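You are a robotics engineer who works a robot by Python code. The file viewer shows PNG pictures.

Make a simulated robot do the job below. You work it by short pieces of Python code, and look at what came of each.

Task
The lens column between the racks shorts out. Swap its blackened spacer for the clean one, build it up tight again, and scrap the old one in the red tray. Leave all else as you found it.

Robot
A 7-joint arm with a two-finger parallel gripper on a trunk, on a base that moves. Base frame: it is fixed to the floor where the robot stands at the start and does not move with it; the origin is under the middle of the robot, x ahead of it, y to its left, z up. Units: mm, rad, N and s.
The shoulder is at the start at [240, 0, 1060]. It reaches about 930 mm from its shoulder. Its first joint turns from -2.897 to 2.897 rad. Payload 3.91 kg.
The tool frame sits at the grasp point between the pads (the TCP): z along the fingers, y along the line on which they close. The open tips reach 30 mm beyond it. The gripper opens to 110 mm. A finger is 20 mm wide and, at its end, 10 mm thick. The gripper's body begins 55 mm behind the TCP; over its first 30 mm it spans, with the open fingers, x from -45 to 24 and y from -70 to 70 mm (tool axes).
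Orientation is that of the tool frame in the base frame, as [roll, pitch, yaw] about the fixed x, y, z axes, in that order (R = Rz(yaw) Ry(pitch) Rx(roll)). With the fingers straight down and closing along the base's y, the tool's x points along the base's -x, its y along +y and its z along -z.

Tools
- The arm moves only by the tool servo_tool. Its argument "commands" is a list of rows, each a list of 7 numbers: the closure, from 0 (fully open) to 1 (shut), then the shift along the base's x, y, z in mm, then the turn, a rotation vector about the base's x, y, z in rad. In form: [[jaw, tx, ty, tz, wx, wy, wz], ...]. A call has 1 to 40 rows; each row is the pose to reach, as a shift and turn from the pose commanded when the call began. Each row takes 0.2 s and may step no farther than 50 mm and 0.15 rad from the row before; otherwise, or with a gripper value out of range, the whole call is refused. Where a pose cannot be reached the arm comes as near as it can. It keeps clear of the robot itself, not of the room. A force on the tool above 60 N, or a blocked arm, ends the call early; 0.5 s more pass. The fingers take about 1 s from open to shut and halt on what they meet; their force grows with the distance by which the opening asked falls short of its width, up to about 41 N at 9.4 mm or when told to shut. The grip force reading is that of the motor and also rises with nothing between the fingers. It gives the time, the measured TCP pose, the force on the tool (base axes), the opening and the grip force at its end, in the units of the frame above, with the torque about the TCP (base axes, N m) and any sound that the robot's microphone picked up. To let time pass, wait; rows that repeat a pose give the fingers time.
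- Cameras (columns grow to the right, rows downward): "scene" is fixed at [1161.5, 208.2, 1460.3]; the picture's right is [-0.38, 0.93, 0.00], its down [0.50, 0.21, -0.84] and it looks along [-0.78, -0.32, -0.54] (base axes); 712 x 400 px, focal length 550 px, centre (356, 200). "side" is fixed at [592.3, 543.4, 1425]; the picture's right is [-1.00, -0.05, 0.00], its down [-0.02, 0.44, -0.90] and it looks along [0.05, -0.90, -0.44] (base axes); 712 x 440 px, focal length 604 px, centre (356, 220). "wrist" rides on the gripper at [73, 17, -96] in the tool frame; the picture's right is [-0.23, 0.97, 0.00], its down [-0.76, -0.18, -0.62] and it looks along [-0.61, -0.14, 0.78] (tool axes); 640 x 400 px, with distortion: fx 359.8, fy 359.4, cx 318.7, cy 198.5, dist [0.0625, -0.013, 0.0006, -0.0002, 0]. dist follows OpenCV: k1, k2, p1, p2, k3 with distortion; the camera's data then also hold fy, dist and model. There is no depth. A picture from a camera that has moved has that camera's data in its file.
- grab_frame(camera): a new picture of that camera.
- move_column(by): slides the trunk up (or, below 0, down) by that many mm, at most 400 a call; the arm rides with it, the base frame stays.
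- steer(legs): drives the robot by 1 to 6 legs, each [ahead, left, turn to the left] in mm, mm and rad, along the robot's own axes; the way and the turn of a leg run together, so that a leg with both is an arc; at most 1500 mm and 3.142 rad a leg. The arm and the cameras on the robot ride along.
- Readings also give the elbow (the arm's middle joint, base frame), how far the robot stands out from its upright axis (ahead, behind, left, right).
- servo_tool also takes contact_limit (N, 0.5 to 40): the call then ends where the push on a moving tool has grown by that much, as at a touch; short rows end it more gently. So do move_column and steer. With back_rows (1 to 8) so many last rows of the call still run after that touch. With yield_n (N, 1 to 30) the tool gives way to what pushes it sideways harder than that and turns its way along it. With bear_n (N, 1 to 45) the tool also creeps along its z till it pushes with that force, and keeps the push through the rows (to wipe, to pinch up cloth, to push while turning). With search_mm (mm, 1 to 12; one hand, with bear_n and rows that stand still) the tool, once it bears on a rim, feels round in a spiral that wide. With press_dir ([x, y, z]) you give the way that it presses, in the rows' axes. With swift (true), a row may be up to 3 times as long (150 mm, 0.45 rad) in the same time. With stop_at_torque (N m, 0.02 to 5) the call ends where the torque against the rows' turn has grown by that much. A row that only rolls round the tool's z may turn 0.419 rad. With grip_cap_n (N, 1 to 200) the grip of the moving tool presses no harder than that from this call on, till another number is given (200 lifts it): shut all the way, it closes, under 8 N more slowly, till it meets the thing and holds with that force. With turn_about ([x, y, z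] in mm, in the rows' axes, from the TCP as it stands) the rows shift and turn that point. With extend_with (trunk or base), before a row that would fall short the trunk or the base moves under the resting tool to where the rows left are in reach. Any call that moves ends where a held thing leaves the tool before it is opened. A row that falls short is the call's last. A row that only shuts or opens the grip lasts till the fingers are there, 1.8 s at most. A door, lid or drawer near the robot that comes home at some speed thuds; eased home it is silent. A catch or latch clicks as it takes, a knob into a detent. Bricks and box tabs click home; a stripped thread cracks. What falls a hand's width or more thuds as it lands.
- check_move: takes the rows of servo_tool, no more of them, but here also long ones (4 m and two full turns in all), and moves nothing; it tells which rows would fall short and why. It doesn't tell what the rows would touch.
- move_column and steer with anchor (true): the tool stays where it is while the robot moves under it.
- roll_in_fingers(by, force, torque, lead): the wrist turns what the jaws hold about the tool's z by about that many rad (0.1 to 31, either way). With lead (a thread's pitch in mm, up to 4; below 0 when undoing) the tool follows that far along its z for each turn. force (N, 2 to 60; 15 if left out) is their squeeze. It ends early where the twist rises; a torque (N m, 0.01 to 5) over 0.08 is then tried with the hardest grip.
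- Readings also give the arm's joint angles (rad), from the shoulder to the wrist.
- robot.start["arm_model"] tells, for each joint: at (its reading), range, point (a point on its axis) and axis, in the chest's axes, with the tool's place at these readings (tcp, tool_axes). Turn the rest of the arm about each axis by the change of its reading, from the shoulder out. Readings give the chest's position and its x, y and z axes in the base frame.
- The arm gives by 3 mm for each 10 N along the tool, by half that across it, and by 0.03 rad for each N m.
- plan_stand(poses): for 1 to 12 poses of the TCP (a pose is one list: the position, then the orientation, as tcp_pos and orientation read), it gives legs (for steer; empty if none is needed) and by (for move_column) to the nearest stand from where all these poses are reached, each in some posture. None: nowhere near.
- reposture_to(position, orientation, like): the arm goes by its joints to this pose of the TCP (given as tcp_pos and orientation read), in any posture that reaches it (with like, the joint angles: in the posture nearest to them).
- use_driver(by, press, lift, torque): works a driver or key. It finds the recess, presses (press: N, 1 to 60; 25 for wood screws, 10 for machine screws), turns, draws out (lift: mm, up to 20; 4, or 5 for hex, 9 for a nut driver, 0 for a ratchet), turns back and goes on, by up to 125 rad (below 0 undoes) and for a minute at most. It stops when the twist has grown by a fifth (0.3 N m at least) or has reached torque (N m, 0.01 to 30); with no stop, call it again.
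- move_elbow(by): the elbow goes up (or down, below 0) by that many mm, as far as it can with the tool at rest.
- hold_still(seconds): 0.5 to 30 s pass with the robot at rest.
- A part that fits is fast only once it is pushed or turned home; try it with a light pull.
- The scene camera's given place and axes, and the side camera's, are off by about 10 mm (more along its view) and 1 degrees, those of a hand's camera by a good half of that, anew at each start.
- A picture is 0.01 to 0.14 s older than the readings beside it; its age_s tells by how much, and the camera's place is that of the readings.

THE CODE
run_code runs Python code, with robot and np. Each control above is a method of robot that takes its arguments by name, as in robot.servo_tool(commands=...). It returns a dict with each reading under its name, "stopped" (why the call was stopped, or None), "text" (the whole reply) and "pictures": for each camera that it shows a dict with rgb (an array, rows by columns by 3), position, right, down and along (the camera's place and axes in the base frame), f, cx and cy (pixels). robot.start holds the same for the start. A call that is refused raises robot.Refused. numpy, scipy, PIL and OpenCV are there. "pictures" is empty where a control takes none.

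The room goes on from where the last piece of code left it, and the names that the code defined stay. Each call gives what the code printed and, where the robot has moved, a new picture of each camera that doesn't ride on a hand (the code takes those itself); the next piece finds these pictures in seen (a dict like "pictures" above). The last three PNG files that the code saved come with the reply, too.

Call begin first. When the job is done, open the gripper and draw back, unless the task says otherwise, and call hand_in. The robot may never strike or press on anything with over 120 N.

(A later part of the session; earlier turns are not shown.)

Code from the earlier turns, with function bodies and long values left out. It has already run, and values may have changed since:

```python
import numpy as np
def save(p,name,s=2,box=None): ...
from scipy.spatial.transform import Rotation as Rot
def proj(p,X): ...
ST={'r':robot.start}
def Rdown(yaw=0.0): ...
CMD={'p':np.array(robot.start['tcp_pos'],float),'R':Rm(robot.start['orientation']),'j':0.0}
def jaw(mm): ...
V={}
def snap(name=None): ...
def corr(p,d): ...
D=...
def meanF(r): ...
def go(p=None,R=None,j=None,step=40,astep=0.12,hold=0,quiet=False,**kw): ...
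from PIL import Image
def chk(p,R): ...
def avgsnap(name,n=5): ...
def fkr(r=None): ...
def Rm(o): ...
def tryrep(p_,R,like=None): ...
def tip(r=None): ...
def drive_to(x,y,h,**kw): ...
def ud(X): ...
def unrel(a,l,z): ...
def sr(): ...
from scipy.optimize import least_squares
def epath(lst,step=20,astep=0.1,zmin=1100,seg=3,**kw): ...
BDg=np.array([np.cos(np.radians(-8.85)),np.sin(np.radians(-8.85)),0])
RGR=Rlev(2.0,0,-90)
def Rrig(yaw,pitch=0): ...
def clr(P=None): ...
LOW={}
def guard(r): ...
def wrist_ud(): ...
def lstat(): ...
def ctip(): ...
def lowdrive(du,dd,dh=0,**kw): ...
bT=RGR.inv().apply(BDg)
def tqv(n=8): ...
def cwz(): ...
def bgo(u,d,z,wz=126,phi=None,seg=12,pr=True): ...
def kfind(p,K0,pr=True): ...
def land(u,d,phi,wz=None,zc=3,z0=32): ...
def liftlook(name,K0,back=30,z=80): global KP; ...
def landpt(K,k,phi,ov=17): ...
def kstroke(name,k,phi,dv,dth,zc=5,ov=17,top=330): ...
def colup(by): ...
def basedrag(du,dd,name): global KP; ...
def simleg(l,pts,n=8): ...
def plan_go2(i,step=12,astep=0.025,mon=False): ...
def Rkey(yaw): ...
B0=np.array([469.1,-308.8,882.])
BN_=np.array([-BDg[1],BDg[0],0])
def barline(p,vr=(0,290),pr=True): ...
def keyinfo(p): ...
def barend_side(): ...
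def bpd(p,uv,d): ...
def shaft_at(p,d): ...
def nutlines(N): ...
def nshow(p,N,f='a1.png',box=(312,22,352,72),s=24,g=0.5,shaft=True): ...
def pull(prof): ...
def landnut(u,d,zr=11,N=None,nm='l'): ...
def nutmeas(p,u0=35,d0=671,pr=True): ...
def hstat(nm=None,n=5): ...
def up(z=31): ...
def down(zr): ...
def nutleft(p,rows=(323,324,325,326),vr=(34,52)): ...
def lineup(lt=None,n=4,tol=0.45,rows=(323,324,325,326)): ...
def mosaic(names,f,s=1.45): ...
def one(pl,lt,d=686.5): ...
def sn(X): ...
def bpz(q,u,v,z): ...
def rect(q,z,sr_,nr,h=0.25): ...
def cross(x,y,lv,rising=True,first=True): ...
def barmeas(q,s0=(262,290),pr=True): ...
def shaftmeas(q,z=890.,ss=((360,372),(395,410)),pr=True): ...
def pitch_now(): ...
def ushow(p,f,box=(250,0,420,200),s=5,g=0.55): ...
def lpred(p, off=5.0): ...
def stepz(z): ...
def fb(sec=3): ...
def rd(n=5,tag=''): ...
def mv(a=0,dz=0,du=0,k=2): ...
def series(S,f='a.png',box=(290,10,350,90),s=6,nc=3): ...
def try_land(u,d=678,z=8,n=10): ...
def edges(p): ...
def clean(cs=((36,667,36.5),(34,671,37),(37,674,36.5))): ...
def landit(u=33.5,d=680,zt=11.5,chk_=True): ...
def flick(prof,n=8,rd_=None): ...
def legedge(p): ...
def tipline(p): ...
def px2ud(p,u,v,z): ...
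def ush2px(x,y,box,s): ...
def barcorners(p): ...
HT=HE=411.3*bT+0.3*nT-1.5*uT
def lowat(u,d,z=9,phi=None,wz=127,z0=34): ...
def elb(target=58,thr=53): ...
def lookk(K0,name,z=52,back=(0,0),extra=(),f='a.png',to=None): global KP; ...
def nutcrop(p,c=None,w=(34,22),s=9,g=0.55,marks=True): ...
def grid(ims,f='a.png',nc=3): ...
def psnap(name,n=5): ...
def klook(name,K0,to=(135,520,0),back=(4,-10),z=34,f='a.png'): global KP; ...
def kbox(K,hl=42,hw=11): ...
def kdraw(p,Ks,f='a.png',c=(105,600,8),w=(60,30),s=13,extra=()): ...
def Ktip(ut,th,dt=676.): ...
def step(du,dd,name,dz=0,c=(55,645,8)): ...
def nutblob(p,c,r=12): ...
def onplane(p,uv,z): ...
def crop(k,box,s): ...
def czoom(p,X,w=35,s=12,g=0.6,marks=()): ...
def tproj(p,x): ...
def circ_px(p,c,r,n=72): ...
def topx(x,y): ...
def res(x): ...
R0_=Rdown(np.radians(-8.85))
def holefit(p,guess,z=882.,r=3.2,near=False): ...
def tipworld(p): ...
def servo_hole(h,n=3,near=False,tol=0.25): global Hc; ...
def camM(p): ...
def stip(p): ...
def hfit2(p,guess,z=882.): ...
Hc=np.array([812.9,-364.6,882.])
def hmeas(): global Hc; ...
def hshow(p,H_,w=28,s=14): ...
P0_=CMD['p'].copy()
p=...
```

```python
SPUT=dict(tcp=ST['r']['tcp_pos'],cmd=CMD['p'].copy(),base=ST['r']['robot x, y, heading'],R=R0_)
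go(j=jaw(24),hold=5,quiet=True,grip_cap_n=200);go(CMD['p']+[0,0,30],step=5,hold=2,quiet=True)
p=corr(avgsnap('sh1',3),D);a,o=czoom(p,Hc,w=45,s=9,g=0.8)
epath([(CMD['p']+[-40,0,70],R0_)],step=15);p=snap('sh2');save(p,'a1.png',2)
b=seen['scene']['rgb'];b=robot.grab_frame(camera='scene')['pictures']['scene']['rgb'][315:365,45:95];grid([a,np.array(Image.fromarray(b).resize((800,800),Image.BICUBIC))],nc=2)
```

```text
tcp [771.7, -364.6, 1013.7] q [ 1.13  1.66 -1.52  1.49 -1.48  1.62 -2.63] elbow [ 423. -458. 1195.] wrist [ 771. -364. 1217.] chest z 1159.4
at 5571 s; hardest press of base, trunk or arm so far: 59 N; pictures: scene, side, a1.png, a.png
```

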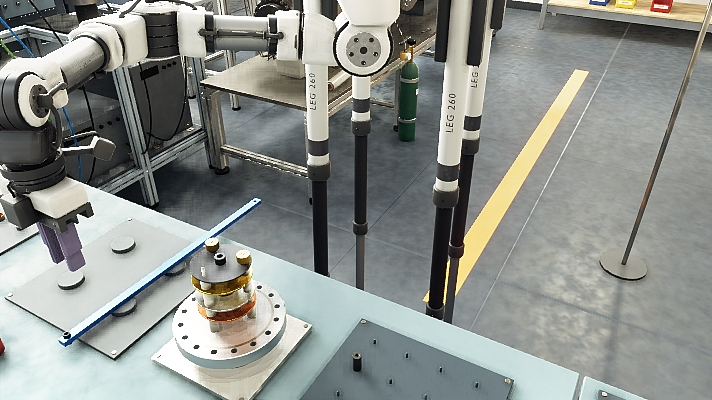

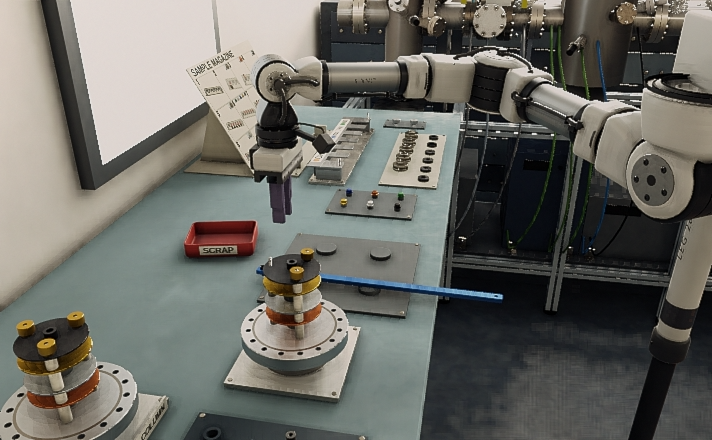

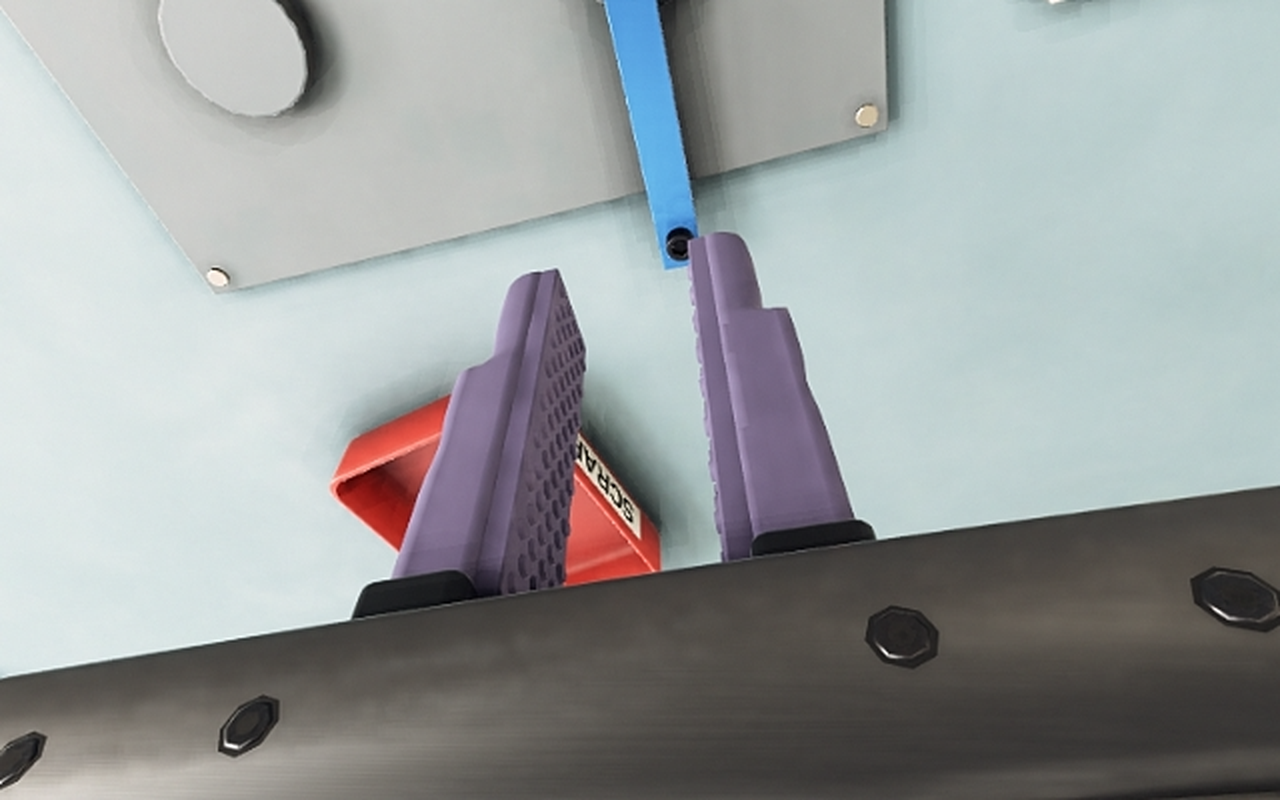

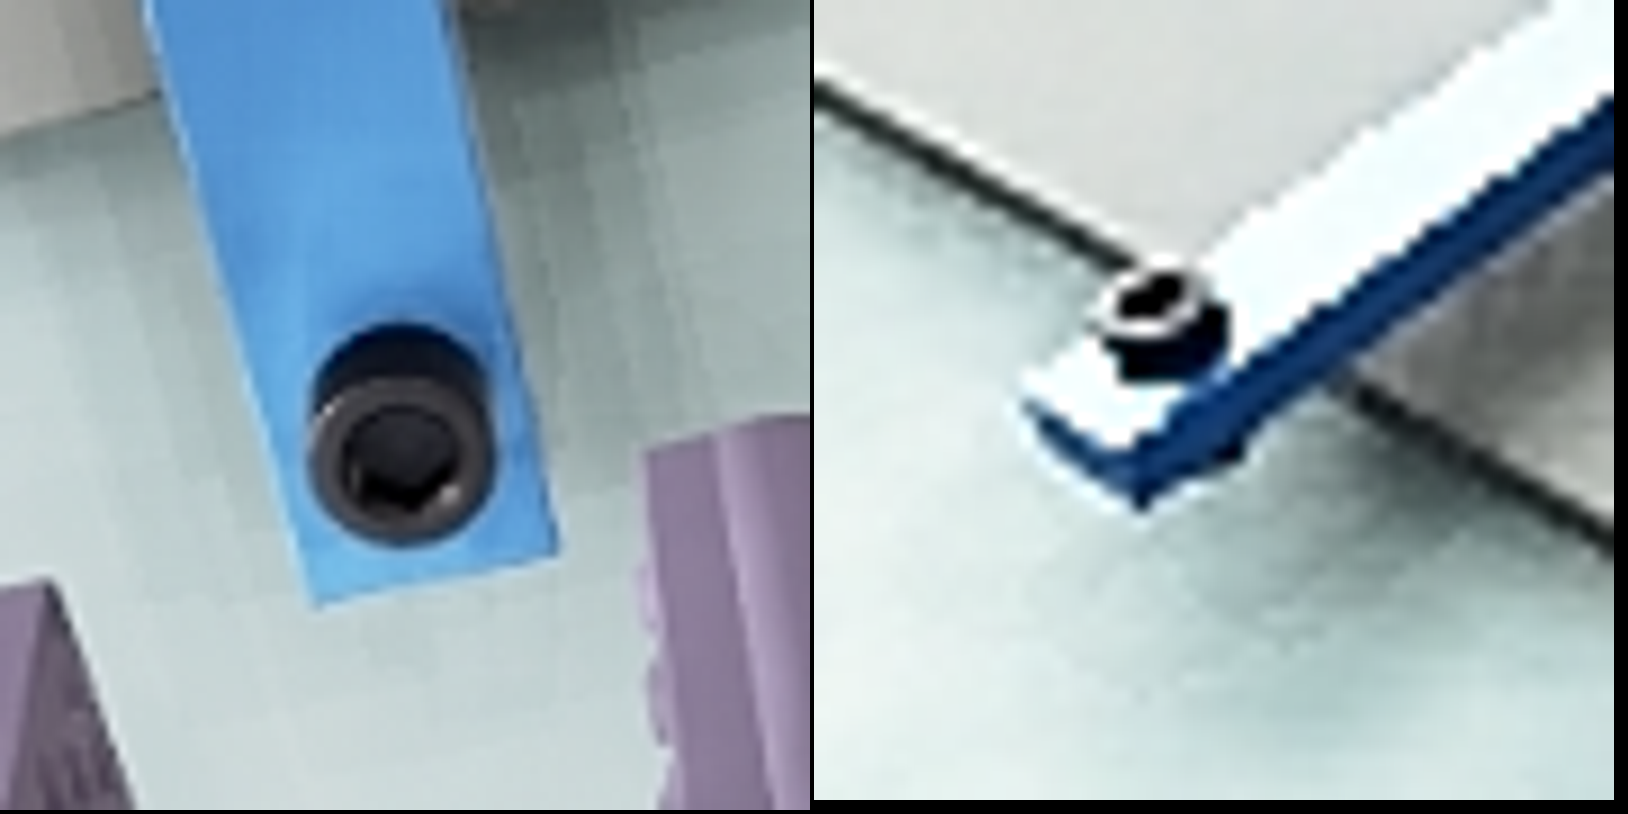

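```python
epath([((740,-330,1150),R0_),(unrel(650,69,1180),Rdown(np.radians(7)))],step=20)
drive_to(-516.5,-245.1,np.degrees(-0.141),contact_limit=15)
r=tryrep([323,-286,1030],RGR,like=[0.75,1.81,-2.15,2.08,-0.35,-1.19,-2.46])
if r is not None and not r['stopped']:
    colup(-137);go(j=jaw(30),hold=2,quiet=True)
    go(B0-140*BDg+[0,0,877-882],RGR,step=8,hold=3,quiet=True);print(sn(ST['r']['tcp_pos']));sr()
    p=avgsnap('bs2',3);save(p,'a.png',2)
```

```text
tcp [741.3, -331.4, 1149.2] q [ 1.15  1.84 -1.35  1.53 -1.3   1.8  -2.55] elbow [ 410. -449. 1264.] wrist [ 740. -331. 1353.] chest z 1159.4  
tcp [646.7, -80.1, 1178.2] q [ 0.9   1.95 -1.21  1.93 -1.09  1.75 -2.12] elbow [ 470. -386. 1303.] wrist [ 644.  -79. 1383.] chest z 1159.4  
base [-520.1, -246.9, -0.142] tcp [132.6, -269.0, 1177.4] elbow [-83.8, -547.8, 1305.3] stop None
  tip [ 211. -273.  774.] 23.9
[322.0, -285.7, 1029.2] [0.784, 1.836, -2.126, 2.103, -0.342, -1.173, -2.468] elbow [-45.7, -538.7, 1237.1] chest z 1160.2 None
q [ 0.78  1.85 -2.13  2.1  -0.34 -1.18 -2.46] h 1021.6 clr 522 base [ -178. -1229.] el [ 330. -992. 1101.] wr [  463.3 -1256.2   893.2] phi 88.00 pitch 0.08 tip [ 1077.  -1273.7   892.7]
[-139.5   -0.2  876.8]
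q [ 0.76  1.82 -2.15  2.06 -0.35 -1.17 -2.46] sh [ 242.    2. 1022.] el [ 520. -219. 1090.] wr [647.  45. 878.] tcp [849.  81. 877.] tip(u,d,z) [ 1084. -1269.   873.]
at 5600 s; hardest press of base, trunk or arm so far: 59 N; pictures: scene, side, a.png
```

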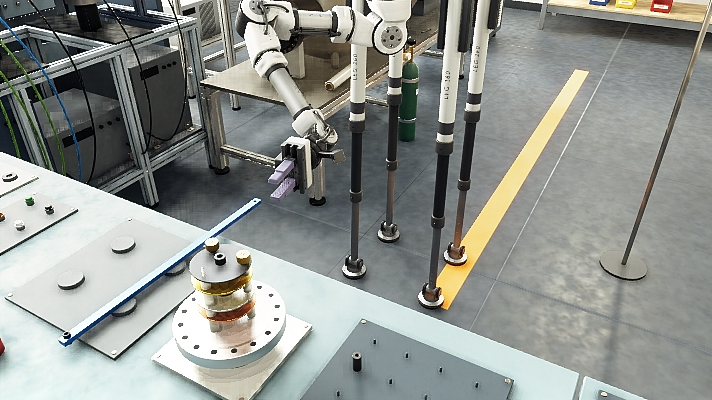

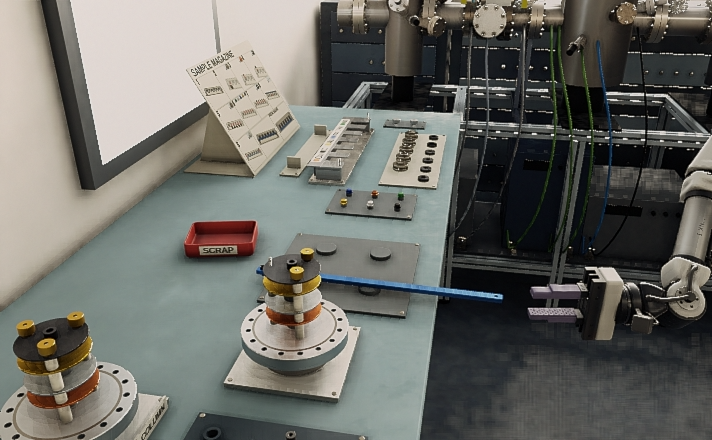

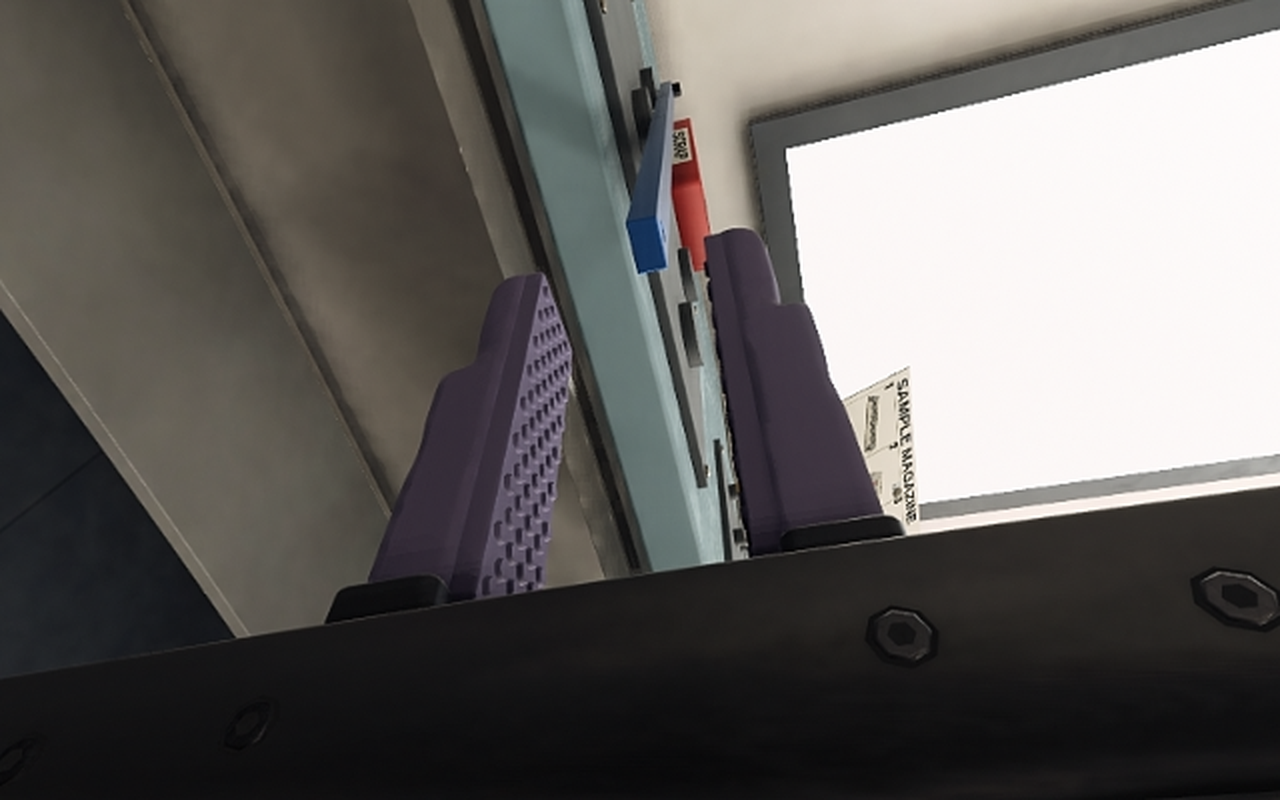

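```python
go(B0-102*BDg+[0,0,877-882],RGR,step=6,hold=3,quiet=True);print(sn(ST['r']['tcp_pos']));p=avgsnap('bs3',3)
def snw(s,n,z): return B0+s*BDg+n*BN_+[0,0,z-882]
ims=[]
for k in ['bs2','bs3']:
    p=corr(V[k],D);a,o=czoom(p,snw(-64,1,878),w=28,s=15,g=0.6,marks=[(snw(-64,1+n,z),(255,0,0)) for n in(-7,7) for z in(874,882)]);ims.append(a);print(o)
grid(ims,nc=2)
```

```text
[-99.8  -0.1 877.8]
(np.int64(296), np.int64(94))
(np.int64(290), np.int64(118))
at 5602 s; hardest press of base, trunk or arm so far: 59 N; pictures: scene, side, a.png
```

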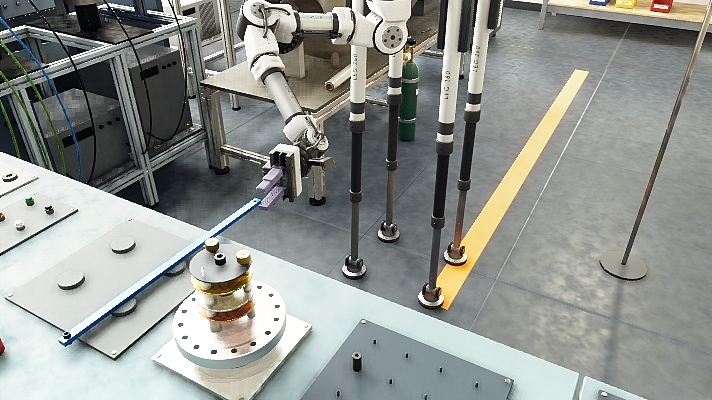

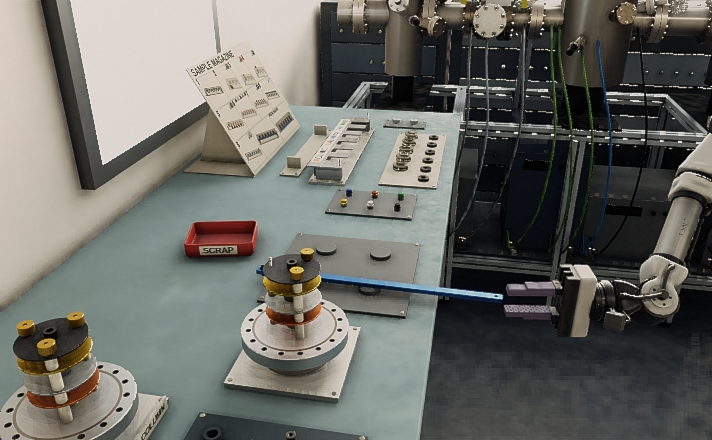

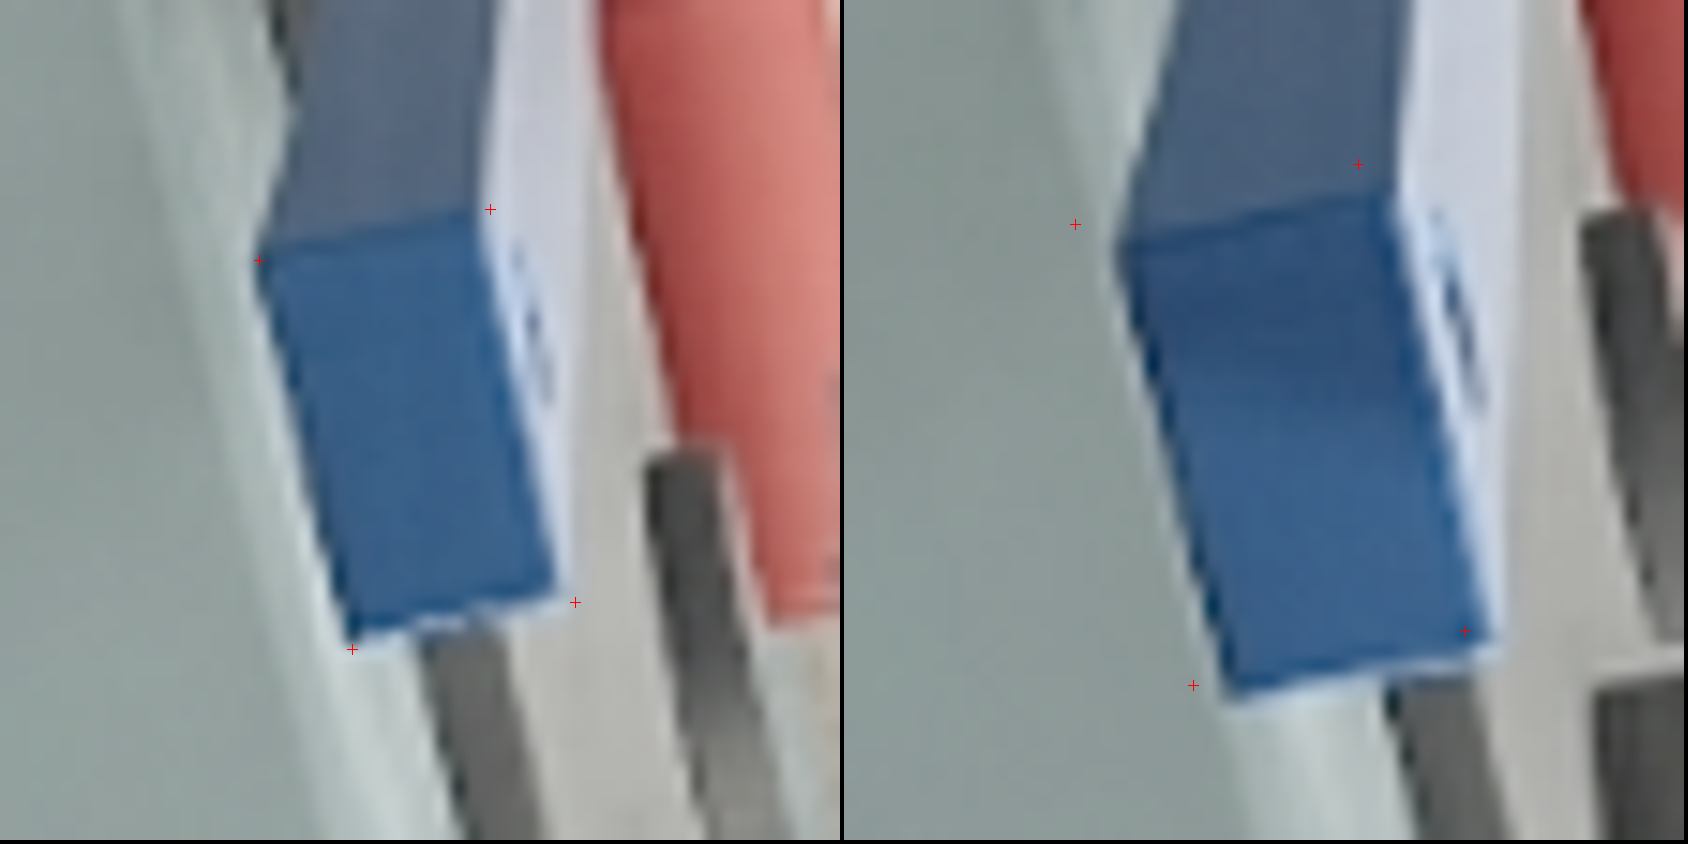

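```python
tg=snw(-74.6,-2.6,878)
go(tg,RGR,j=jaw(22),step=4,hold=3,quiet=True)
for i in range(3):
    e=tg-np.array(ST['r']['tcp_pos']);print(e.round(1))
    if np.abs(e).max()<1.0: break
    go(CMD['p']+0.6*e,step=2,hold=3,quiet=True)
go(j=jaw(12),hold=3,quiet=True);r=go(j=1.0,hold=7,quiet=True,grip_cap_n=200);print(r['opening'],r['gripper_force'],sn(r['tcp_pos']),tqv(2))
GP7=dict(base=r['robot x, y, heading'],tcp=r['tcp_pos'],cmd=CMD['p'].copy(),q=r['joint angles'],chest=r['chest position'][2])
p0=avgsnap('bg0',4)
for dz in (3,3,4,6,8):
    r=go(CMD['p']+[0,0,dz],step=1.5,hold=2,quiet=True);print(sn(r['tcp_pos']),tqv(2),r['opening'])
p1=avgsnap('bg1',4);robot.hold_still(seconds=10);p2=avgsnap('bg2',4)
ims=[np.array(Image.fromarray((255*(q['rgb'][25:215,280:370]/255.)**0.6).astype(np.uint8)).resize((540,1140),Image.BICUBIC)) for q in(p0,p1,p2)];grid(ims,nc=3)
```

```text
[-0.4 -1.8  0.2]
[-0.3  1.4 -1.1]
[-0.   0.4 -0.9]
8.2 40.9 [-74.5  -3.  878.8] [-0.038  0.02  -0.168]
[-74.1  -3.9 880.5] [ 0.16 -0.01 -0.52] 8.2
[-75.3  -2.9 883.1] [ 0.312 -0.03   0.088] 8.2
[-72.9  -3.6 887.7] [ 0.299 -0.01   0.064] 8.2
[-73.4  -4.2 893.9] [ 0.319  0.005 -0.327] 8.2
[-73.2  -2.8 902.1] [0.298 0.    0.931] 8.2
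at 5632 s; hardest press of base, trunk or arm so far: 59 N; pictures: scene, side, a.png
```

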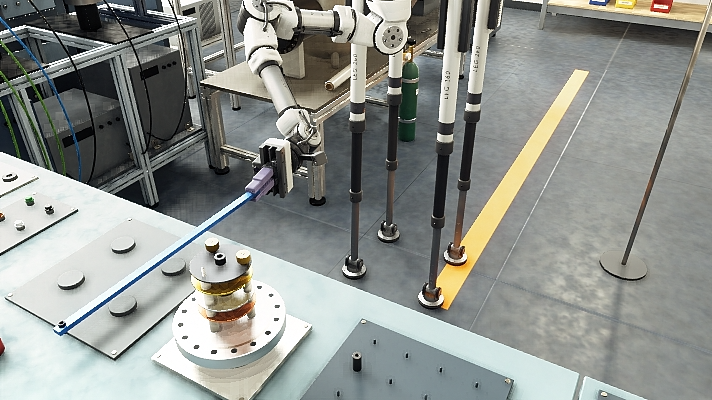

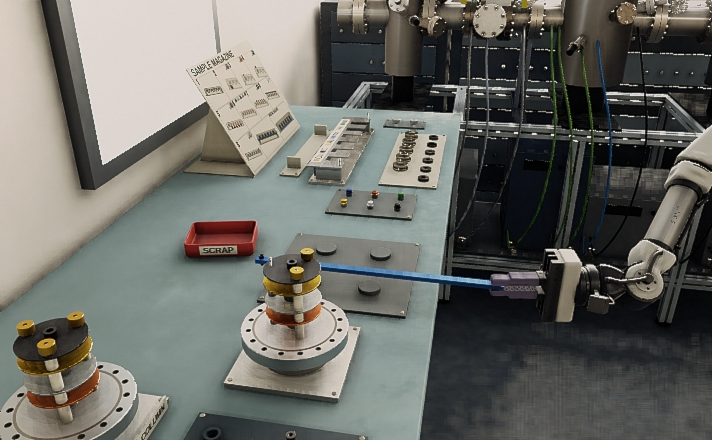

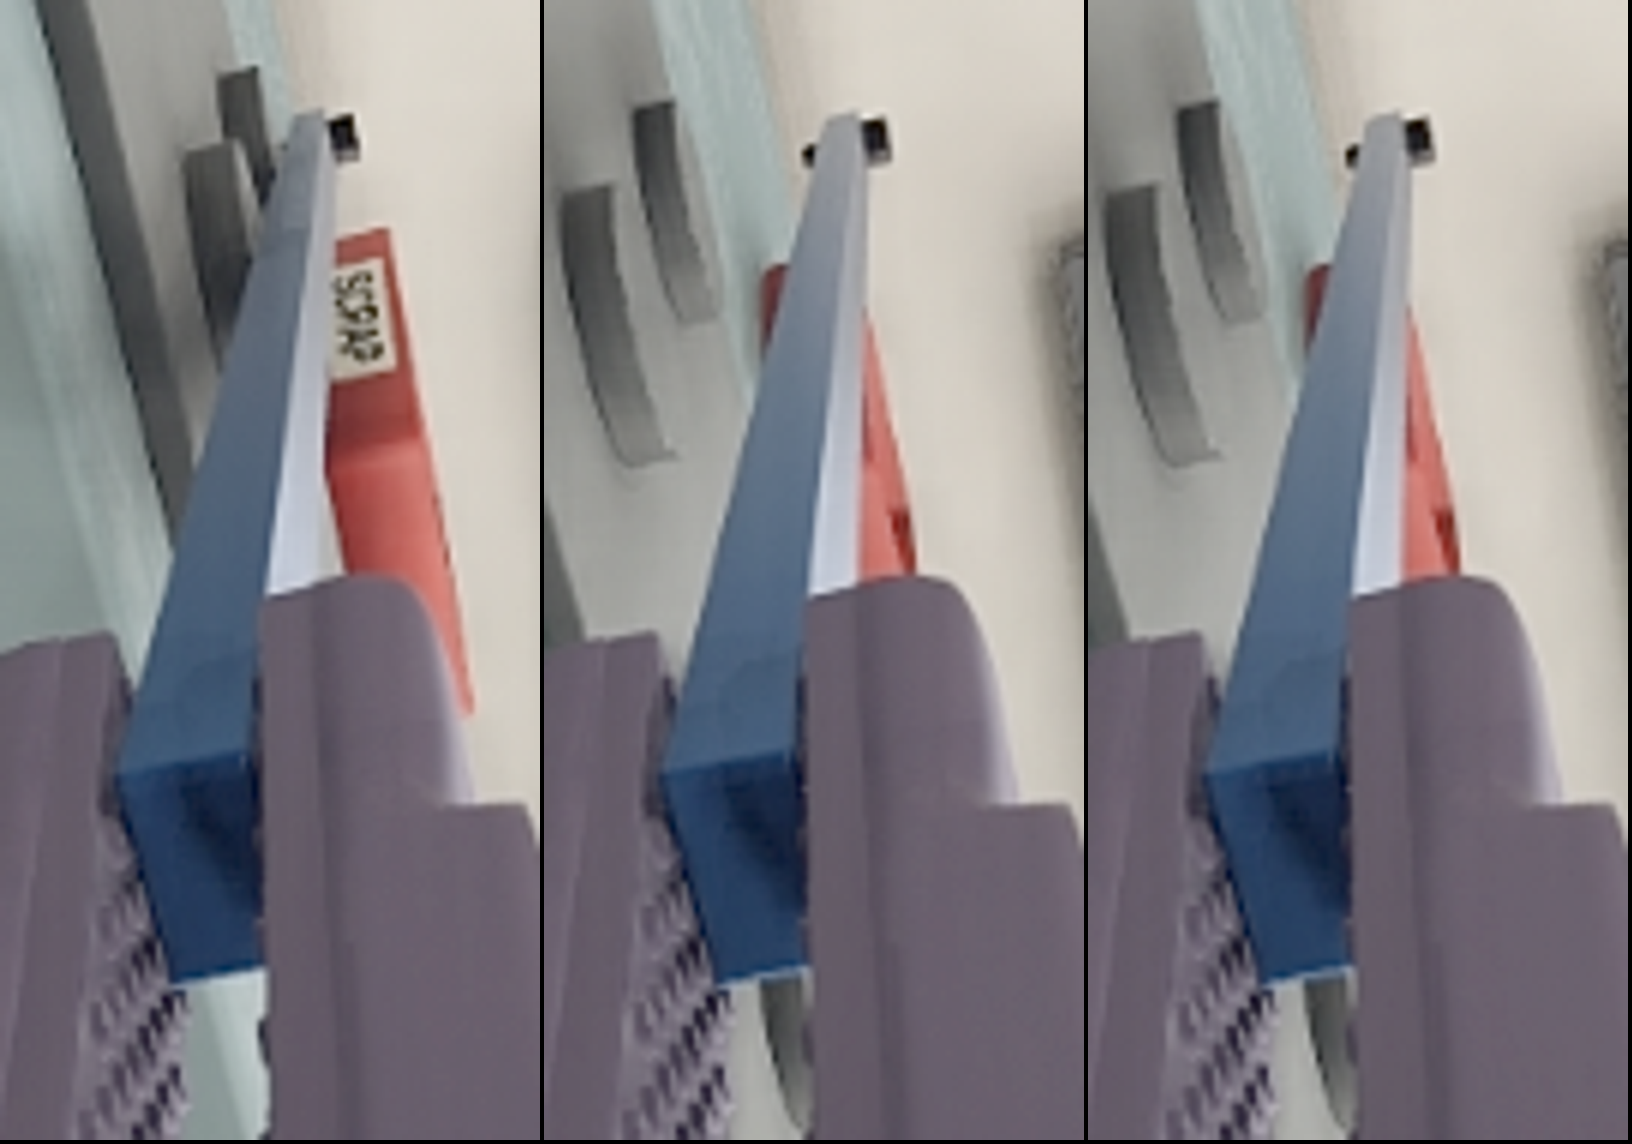

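```python
ks=['bg0','bg1','bg2','bs2','bs3','bs0','bs1','sh0','sh1','sh2','sc0','sc1','sc2','sc3','sc4','sc5','sc6','sc7']
Ps=[];Ms=[]
for k in ks:
    q=corr(V[k],D);Rt=Rm(q['ori']);Ps.append(Rt.inv().apply(q['position']-q['tcp']));Ms.append(Rt.inv().as_matrix()@camM(q))
Mm=Rot.from_matrix(Ms).mean().as_matrix();CT=dict(V['bg2']);CT['position']=np.mean(Ps,0);CT['right'],CT['down'],CT['along']=Mm.T;print(CT['position'].round(1),np.std(Ps,0).round(1))
def barpts(x):
    E=np.array(x[:3]);b=Rot.from_rotvec([x[3],x[4],0]).apply(bT);n_=np.cross([0,1,0],b);n_/=np.linalg.norm(n_);u_=np.cross(b,n_);return E,b,n_,u_
def res(x):
    E,b,n_,u_=barpts(x);P_=[E+7*n_-4*u_,E+7*n_+4*u_,E-7*n_-4*u_,E+412*b+7*u_,E+412*b-(x[5]-4)*u_]
    return np.r_[(np.array([proj(CT,y) for y in P_])-[(299.3,153.7),(320.8,149.8),(309,188.7),(334.7,47.5),(322.8,50.7)]).ravel(),(x[2]-11.5)*0.3]
o=least_squares(res,[1.8,0,11.5,0,0,14]);print(o.x.round(3),o.fun.round(2));E,b,n_,u_=barpts(o.x)
HT_old=HT.copy();HT=HE=E+424*b;PEG=E+412*b;bT7=b;print(HT.round(1),PEG.round(1),np.degrees(np.arctan2(b[0],b[2])),np.degrees(np.arctan2(bT[0],bT[2])),sn(tip()))
print(proj(CT,HT_old))
```

```text
[ 71.5  17.2 -95. ] [1.3 0.7 1.2]
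[ 1.19  -0.805 12.741  0.003  0.    13.618] [-0.16  0.32  0.44 -0.38 -0.3   0.09  0.03  0.09 -0.02 -0.09  0.37]
[-78.6  -1.9 429.2] [-76.4  -1.9 417.4] -10.848443124215423 -10.850000000000005 [363.1  -0.9 899.1]
[330.31931489  52.47075124]
at 5632 s; hardest press of base, trunk or arm so far: 59 N; pictures: none, as the robot has not moved
```

```python
colup(1160-ST['r']['chest position'][2]);plan_go2(0,step=6)
drive_to(-552,-129,-17,contact_limit=15);drive_to(-430,200,-85,contact_limit=15)
def barchk():
    p=avgsnap('bchk',2);uv=proj(CT,PEG+[0,7,0]);x,y=uv.round().astype(int);g_=p['rgb'][y-12:y+13,x-14:x+12].astype(float);print('opening',ST['r']['opening']);return np.array(Image.fromarray((255*(g_/255)**0.6).astype(np.uint8)).resize((390,375),Image.BICUBIC))
ims=[barchk()]
for i in range(1,10): plan_go2(i,step=7)
ims.append(barchk());grid(ims,nc=2)
```

```text
q [ 0.7   1.84 -2.12  1.86 -0.3  -1.01 -2.42] h 1160.5 clr 660 base [ -178. -1229.] el [  349. -1012.  1237.] wr [  534.7 -1251.8  1042. ] phi 87.42 pitch -0.17 tip [ 1173.5 -1265.2  1038.1]
0 elbow corr 1 q [ 0.7   1.87 -2.1   1.85 -0.27 -0.99 -2.43] sh [ 244.    2. 1160.] el [ 530. -200. 1250.] wr [ 720.   42. 1060.] tcp [ 923.   76. 1062.] tip(u,d,z) [ 1182. -1262.  1064.]  
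base [-550.3, -128.2, -0.292] tcp [350.3, -326.4, 1063.3] elbow [-104.3, -473.8, 1249.3] stop None
  tip [ 766. -459. 1065.] 8.2
base [-426.2, 194.6, -1.501] tcp [-287.4, -717.9, 1062.2] elbow [-591.3, -344.4, 1252.7] stop None
  tip [ -265. -1154.  1065.] 8.2
opening 8.2
1 elbow corr -9 q [ 0.68  1.77 -2.15  1.84 -0.39 -1.02 -2.4 ] sh [ 240.    2. 1162.] el [ 536. -197. 1215.] wr [ 705.   50. 1012.] tcp [ 905.   94. 1013.] tip(u,d,z) [ 220. -379. 1016.]  
2 elbow corr -22 q [ 0.67  1.63 -2.16  1.82 -0.52 -1.02 -2.43] sh [ 240.    3. 1163.] el [ 540. -200. 1166.] wr [692.  58. 963.] tcp [889. 112. 965.] tip(u,d,z) [ 256. -404.  965.]  
3 elbow corr -20 q [ 0.67  1.51 -2.18  1.78 -0.65 -1.02 -2.43] sh [ 240.    3. 1161.] el [ 539. -196. 1118.] wr [678.  68. 914.] tcp [872. 133. 916.] tip(u,d,z) [ 294. -431.  920.]  
4 elbow corr -23 q [ 0.7   1.33 -2.16  1.72 -0.81 -0.95 -2.48] sh [ 240.    3. 1161.] el [ 524. -196. 1056.] wr [665.  78. 865.] tcp [856. 151. 866.] tip(u,d,z) [ 329. -458.  866.]  
5 elbow corr -6 q [ 0.66  1.24 -2.22  1.64 -0.93 -0.97 -2.41] sh [ 240.    3. 1161.] el [ 522. -178. 1024.] wr [649.  88. 815.] tcp [837. 170. 816.] tip(u,d,z) [ 361. -486.  816.]  
6 elbow corr -15 q [ 0.64  1.11 -2.23  1.53 -1.08 -0.94 -2.35] sh [ 240.    3. 1162.] el [ 509. -161.  983.] wr [636.  96. 764.] tcp [820. 187. 766.] tip(u,d,z) [ 394. -516.  767.]  
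7 elbow corr -8 q [ 0.57  1.03 -2.27  1.4  -1.19 -0.96 -2.25] sh [ 240.    3. 1162.] el [ 505. -135.  957.] wr [622. 106. 714.] tcp [801. 205. 716.] tip(u,d,z) [ 427. -547.  718.]  
8 elbow corr -7 q [ 0.49  0.94 -2.3   1.24 -1.28 -0.99 -2.14] sh [ 240.    3. 1162.] el [ 497. -104.  931.] wr [607. 116. 666.] tcp [782. 223. 667.] tip(u,d,z) [ 459. -579.  667.]  
9 elbow corr 2 q [ 0.4   0.83 -2.27  1.04 -1.41 -0.99 -2.02] sh [ 241.    2. 1160.] el [481. -71. 899.] wr [594. 125. 617.] tcp [764. 240. 619.] tip(u,d,z) [ 489. -614.  621.]  
opening 8.2
at 5671 s; hardest press of base, trunk or arm so far: 59 N; pictures: scene, side, a.png
```

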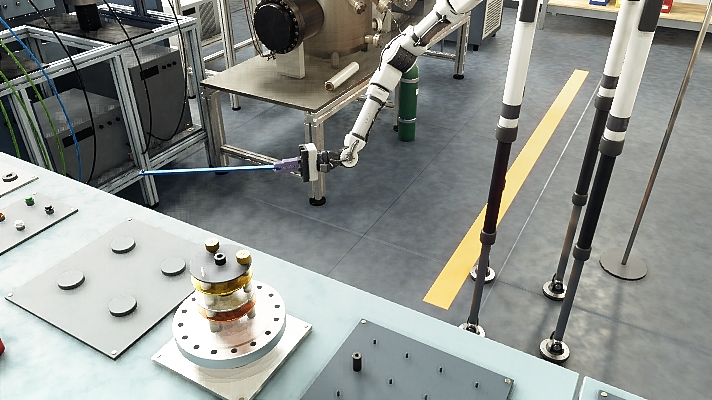

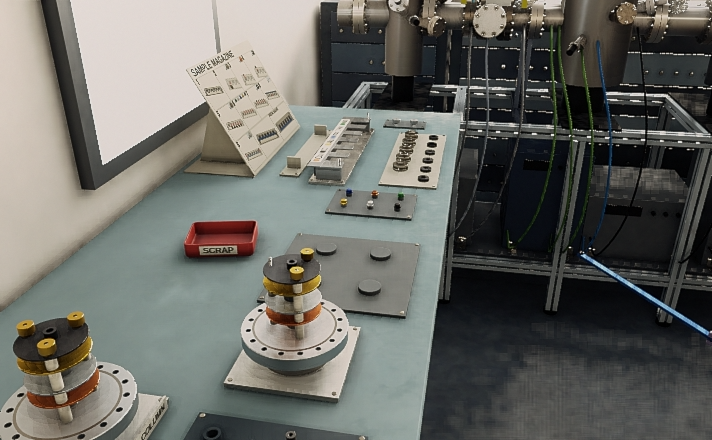

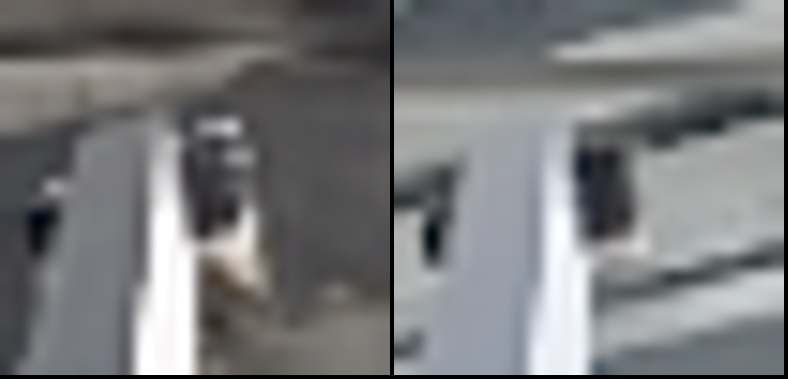

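```python
hd=np.degrees(ST['r']['robot x, y, heading'][2]);dzc=ST['r']['chest position'][2]-1160
tg=unrel(745,251,580+dzc);R=Rrig(hd+33.8,-5.5)
assert chk(tg,R);guard(go(tg,R,step=6,astep=0.02,hold=2,quiet=True));d=901+dzc-fkr()[0][3][2]
if abs(d)>4: r=robot.move_elbow(by=float(d));ST['r']=r;guard(r)
sr();drive_to(123,-58,-133,contact_limit=15);lstat()
P_=fkr()[0].copy();dz=690-ST['r']['chest position'][2];print('clr when low',clr(P_+[0,0,dz]),'tip z',tip()[2]+dz)
```

```text
q [ 0.37  0.81 -2.3   0.94 -1.61 -0.86 -1.8 ] sh [ 241.    2. 1160.] el [479. -62. 895.] wr [601. 106. 599.] tcp [746. 250. 580.] tip(u,d,z) [ 556. -685.  535.]  
base [119.5, -60.1, -2.322] tcp [-202.5, -772.5, 579.7] elbow [-248.9, -365.1, 892.4] stop None
  tip [ -268. -1202.   536.] 8.2
q [ 0.37  0.81 -2.3   0.94 -1.61 -0.86 -1.8 ] h 1160.3 clr 419 base [  436. -1488.] el [  105. -1143.   896.] wr [ 168.9 -945.2  599.2] phi -2.60 pitch -5.55 tip [ 182.3 -309.5  535.6]
clr when low 50.93015908138733 tip z 65.31449018205831
at 5687 s; hardest press of base, trunk or arm so far: 59 N; pictures: scene, side
```

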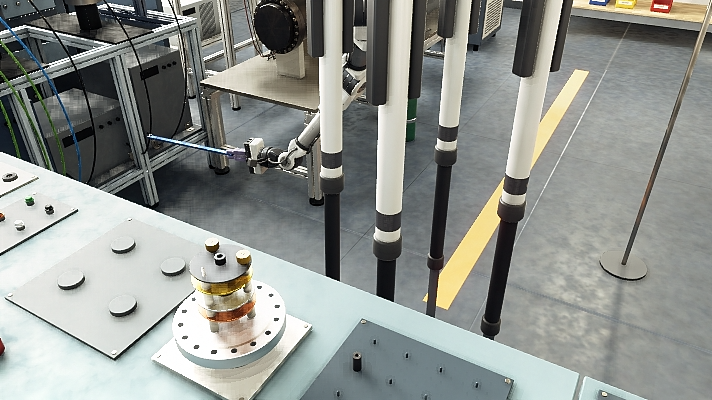

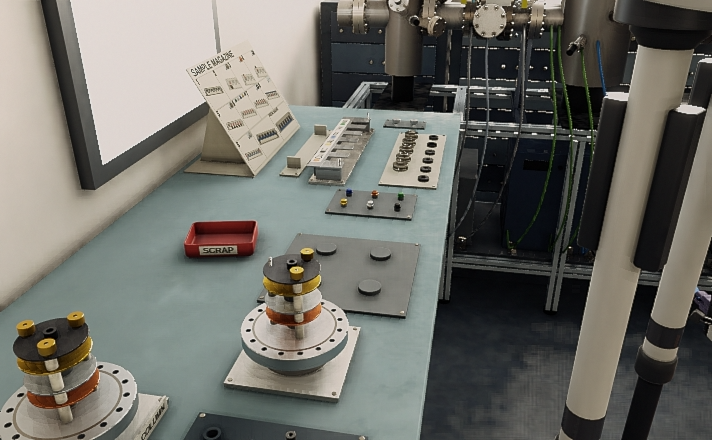

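```python
r=robot.move_elbow(by=7.);ST['r']=r;guard(r)
colup(-300);colup(720-ST['r']['chest position'][2])
dz=690-ST['r']['chest position'][2];print('clr when low',clr(fkr()[0]+[0,0,dz]));assert clr(fkr()[0]+[0,0,dz])>50
colup(dz);LOW['R']=Rot.from_euler('z',-ST['r']['robot x, y, heading'][2])*CMD['R'];print(elb())
b=ud([*ST['r']['robot x, y, heading'][:2],0]);lowdrive(400-b[0],-1000-b[1],contact_limit=15);print(elb());lstat()
```

```text
q [ 0.34  0.84 -2.34  0.95 -1.54 -0.9  -1.81] h 858.6 clr 174 base [  436. -1488.] el [  103. -1135.   600.] wr [ 168.3 -945.2  299.8] phi -2.60 pitch -5.44 tip [ 181.7 -309.4  237.5]
q [ 0.34  0.84 -2.34  0.94 -1.54 -0.9  -1.8 ] h 720.8 clr 77 base [  436. -1488.] el [  105. -1135.   462.] wr [ 168.6 -944.8  159.8] phi -2.60 pitch -5.44 tip [ 181.9 -308.9   97.5]
clr when low 55.7312325849445
q [ 0.33  0.83 -2.34  0.92 -1.55 -0.9  -1.79] h 693.0 clr 56 base [  436. -1488.] el [  108. -1135.   432.] wr [ 167.7 -945.7  129.1] phi -2.60 pitch -5.44 tip [ 181.  -309.8   66.8]
56.026136206269065
after drive clr 60
q [ 0.37  0.81 -2.3   0.96 -1.6  -0.87 -1.83] h 690.9 clr 56 base [  409. -1013.] el [  73. -665.  426.] wr [ 143.7 -468.6  130.5] phi -2.43 pitch -5.49 tip [159.  167.1  67.5]
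55.5486355815935
q [ 0.37  0.81 -2.3   0.96 -1.6  -0.87 -1.83] h 690.9 clr 56 base [  409. -1013.] el [  73. -665.  426.] wr [ 143.7 -468.6  130.5] phi -2.43 pitch -5.49 tip [159.  167.1  67.5]
at 5709 s; hardest press of base, trunk or arm so far: 59 N; pictures: scene, side
```

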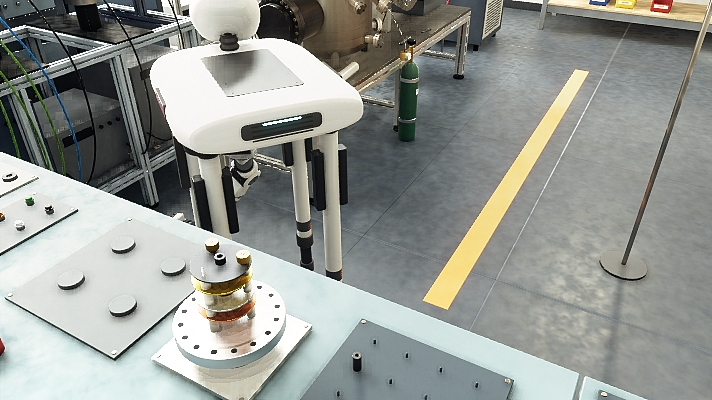

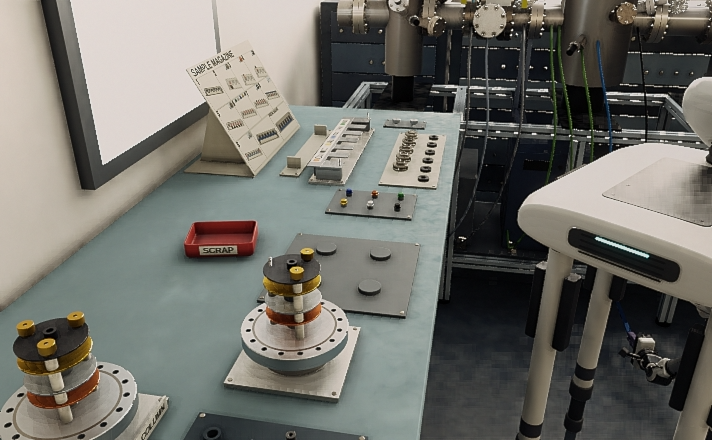

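```python
c=ctip();bgo(c[0],c[1],50,123,-2.5,seg=20);print(elb())
b=ud([*ST['r']['robot x, y, heading'][:2],0]);lowdrive(385-b[0],-720-b[1],contact_limit=15);print(elb())
b=ud([*ST['r']['robot x, y, heading'][:2],0]);print(b,wrist_ud());lowdrive(378-b[0],-612-b[1],contact_limit=15);print(elb());lstat()
bgo(100,560,34,124,-2.5,seg=20);elb()
KP=np.array([118,591,-52.5]);p=psnap('pw0',8);kdraw(p,[KP],'a.png',c=(70,620,8),w=(55,26),s=14,extra=[(tip(),(255,255,0))])
```

```text
min clr 53
q [ 0.34  0.79 -2.3   0.9  -1.6  -0.87 -1.79] h 690.9 clr 53 base [  409. -1013.] el [  81. -661.  422.] wr [ 142.3 -468.4  122.6] phi -2.24 pitch -6.26 tip [159.7 166.4  51.3]
56.879716102570434
after drive clr 56
q [ 0.32  0.81 -2.31  0.9  -1.57 -0.88 -1.8 ] h 688.9 clr 52 base [ 386. -718.] el [  56. -367.  422.] wr [ 116.9 -174.2  122.9] phi -2.70 pitch -6.25 tip [129.2 460.7  51.6]
55.3358763460514
[ 385.83157425 -718.00476761    0.        ] [ 118.13069727 -173.75435496  121.63313692]
after drive clr 54
q [ 0.34  0.81 -2.32  0.9  -1.58 -0.88 -1.79] h 688.4 clr 52 base [ 376. -611.] el [  45. -262.  422.] wr [103.8 -70.5 121. ] phi -3.00 pitch -6.05 tip [112.7 564.7  51.9]
54.750465956774576
q [ 0.32  0.82 -2.35  0.91 -1.54 -0.9  -1.79] h 688.4 clr 55 base [ 376. -611.] el [  44. -257.  426.] wr [104.  -70.6 121. ] phi -3.12 pitch -6.05 tip [111.6 564.6  51.9]
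min clr 51
q [ 0.39  0.8  -2.3   0.9  -1.66 -0.83 -1.75] h 688.9 clr 51 base [ 376. -611.] el [  37. -272.  422.] wr [ 85.8 -75.1 122.4] phi -2.53 pitch -7.78 tip [100.1 557.6  34.1]
at 5724 s; hardest press of base, trunk or arm so far: 59 N; pictures: scene, side, a.png
```

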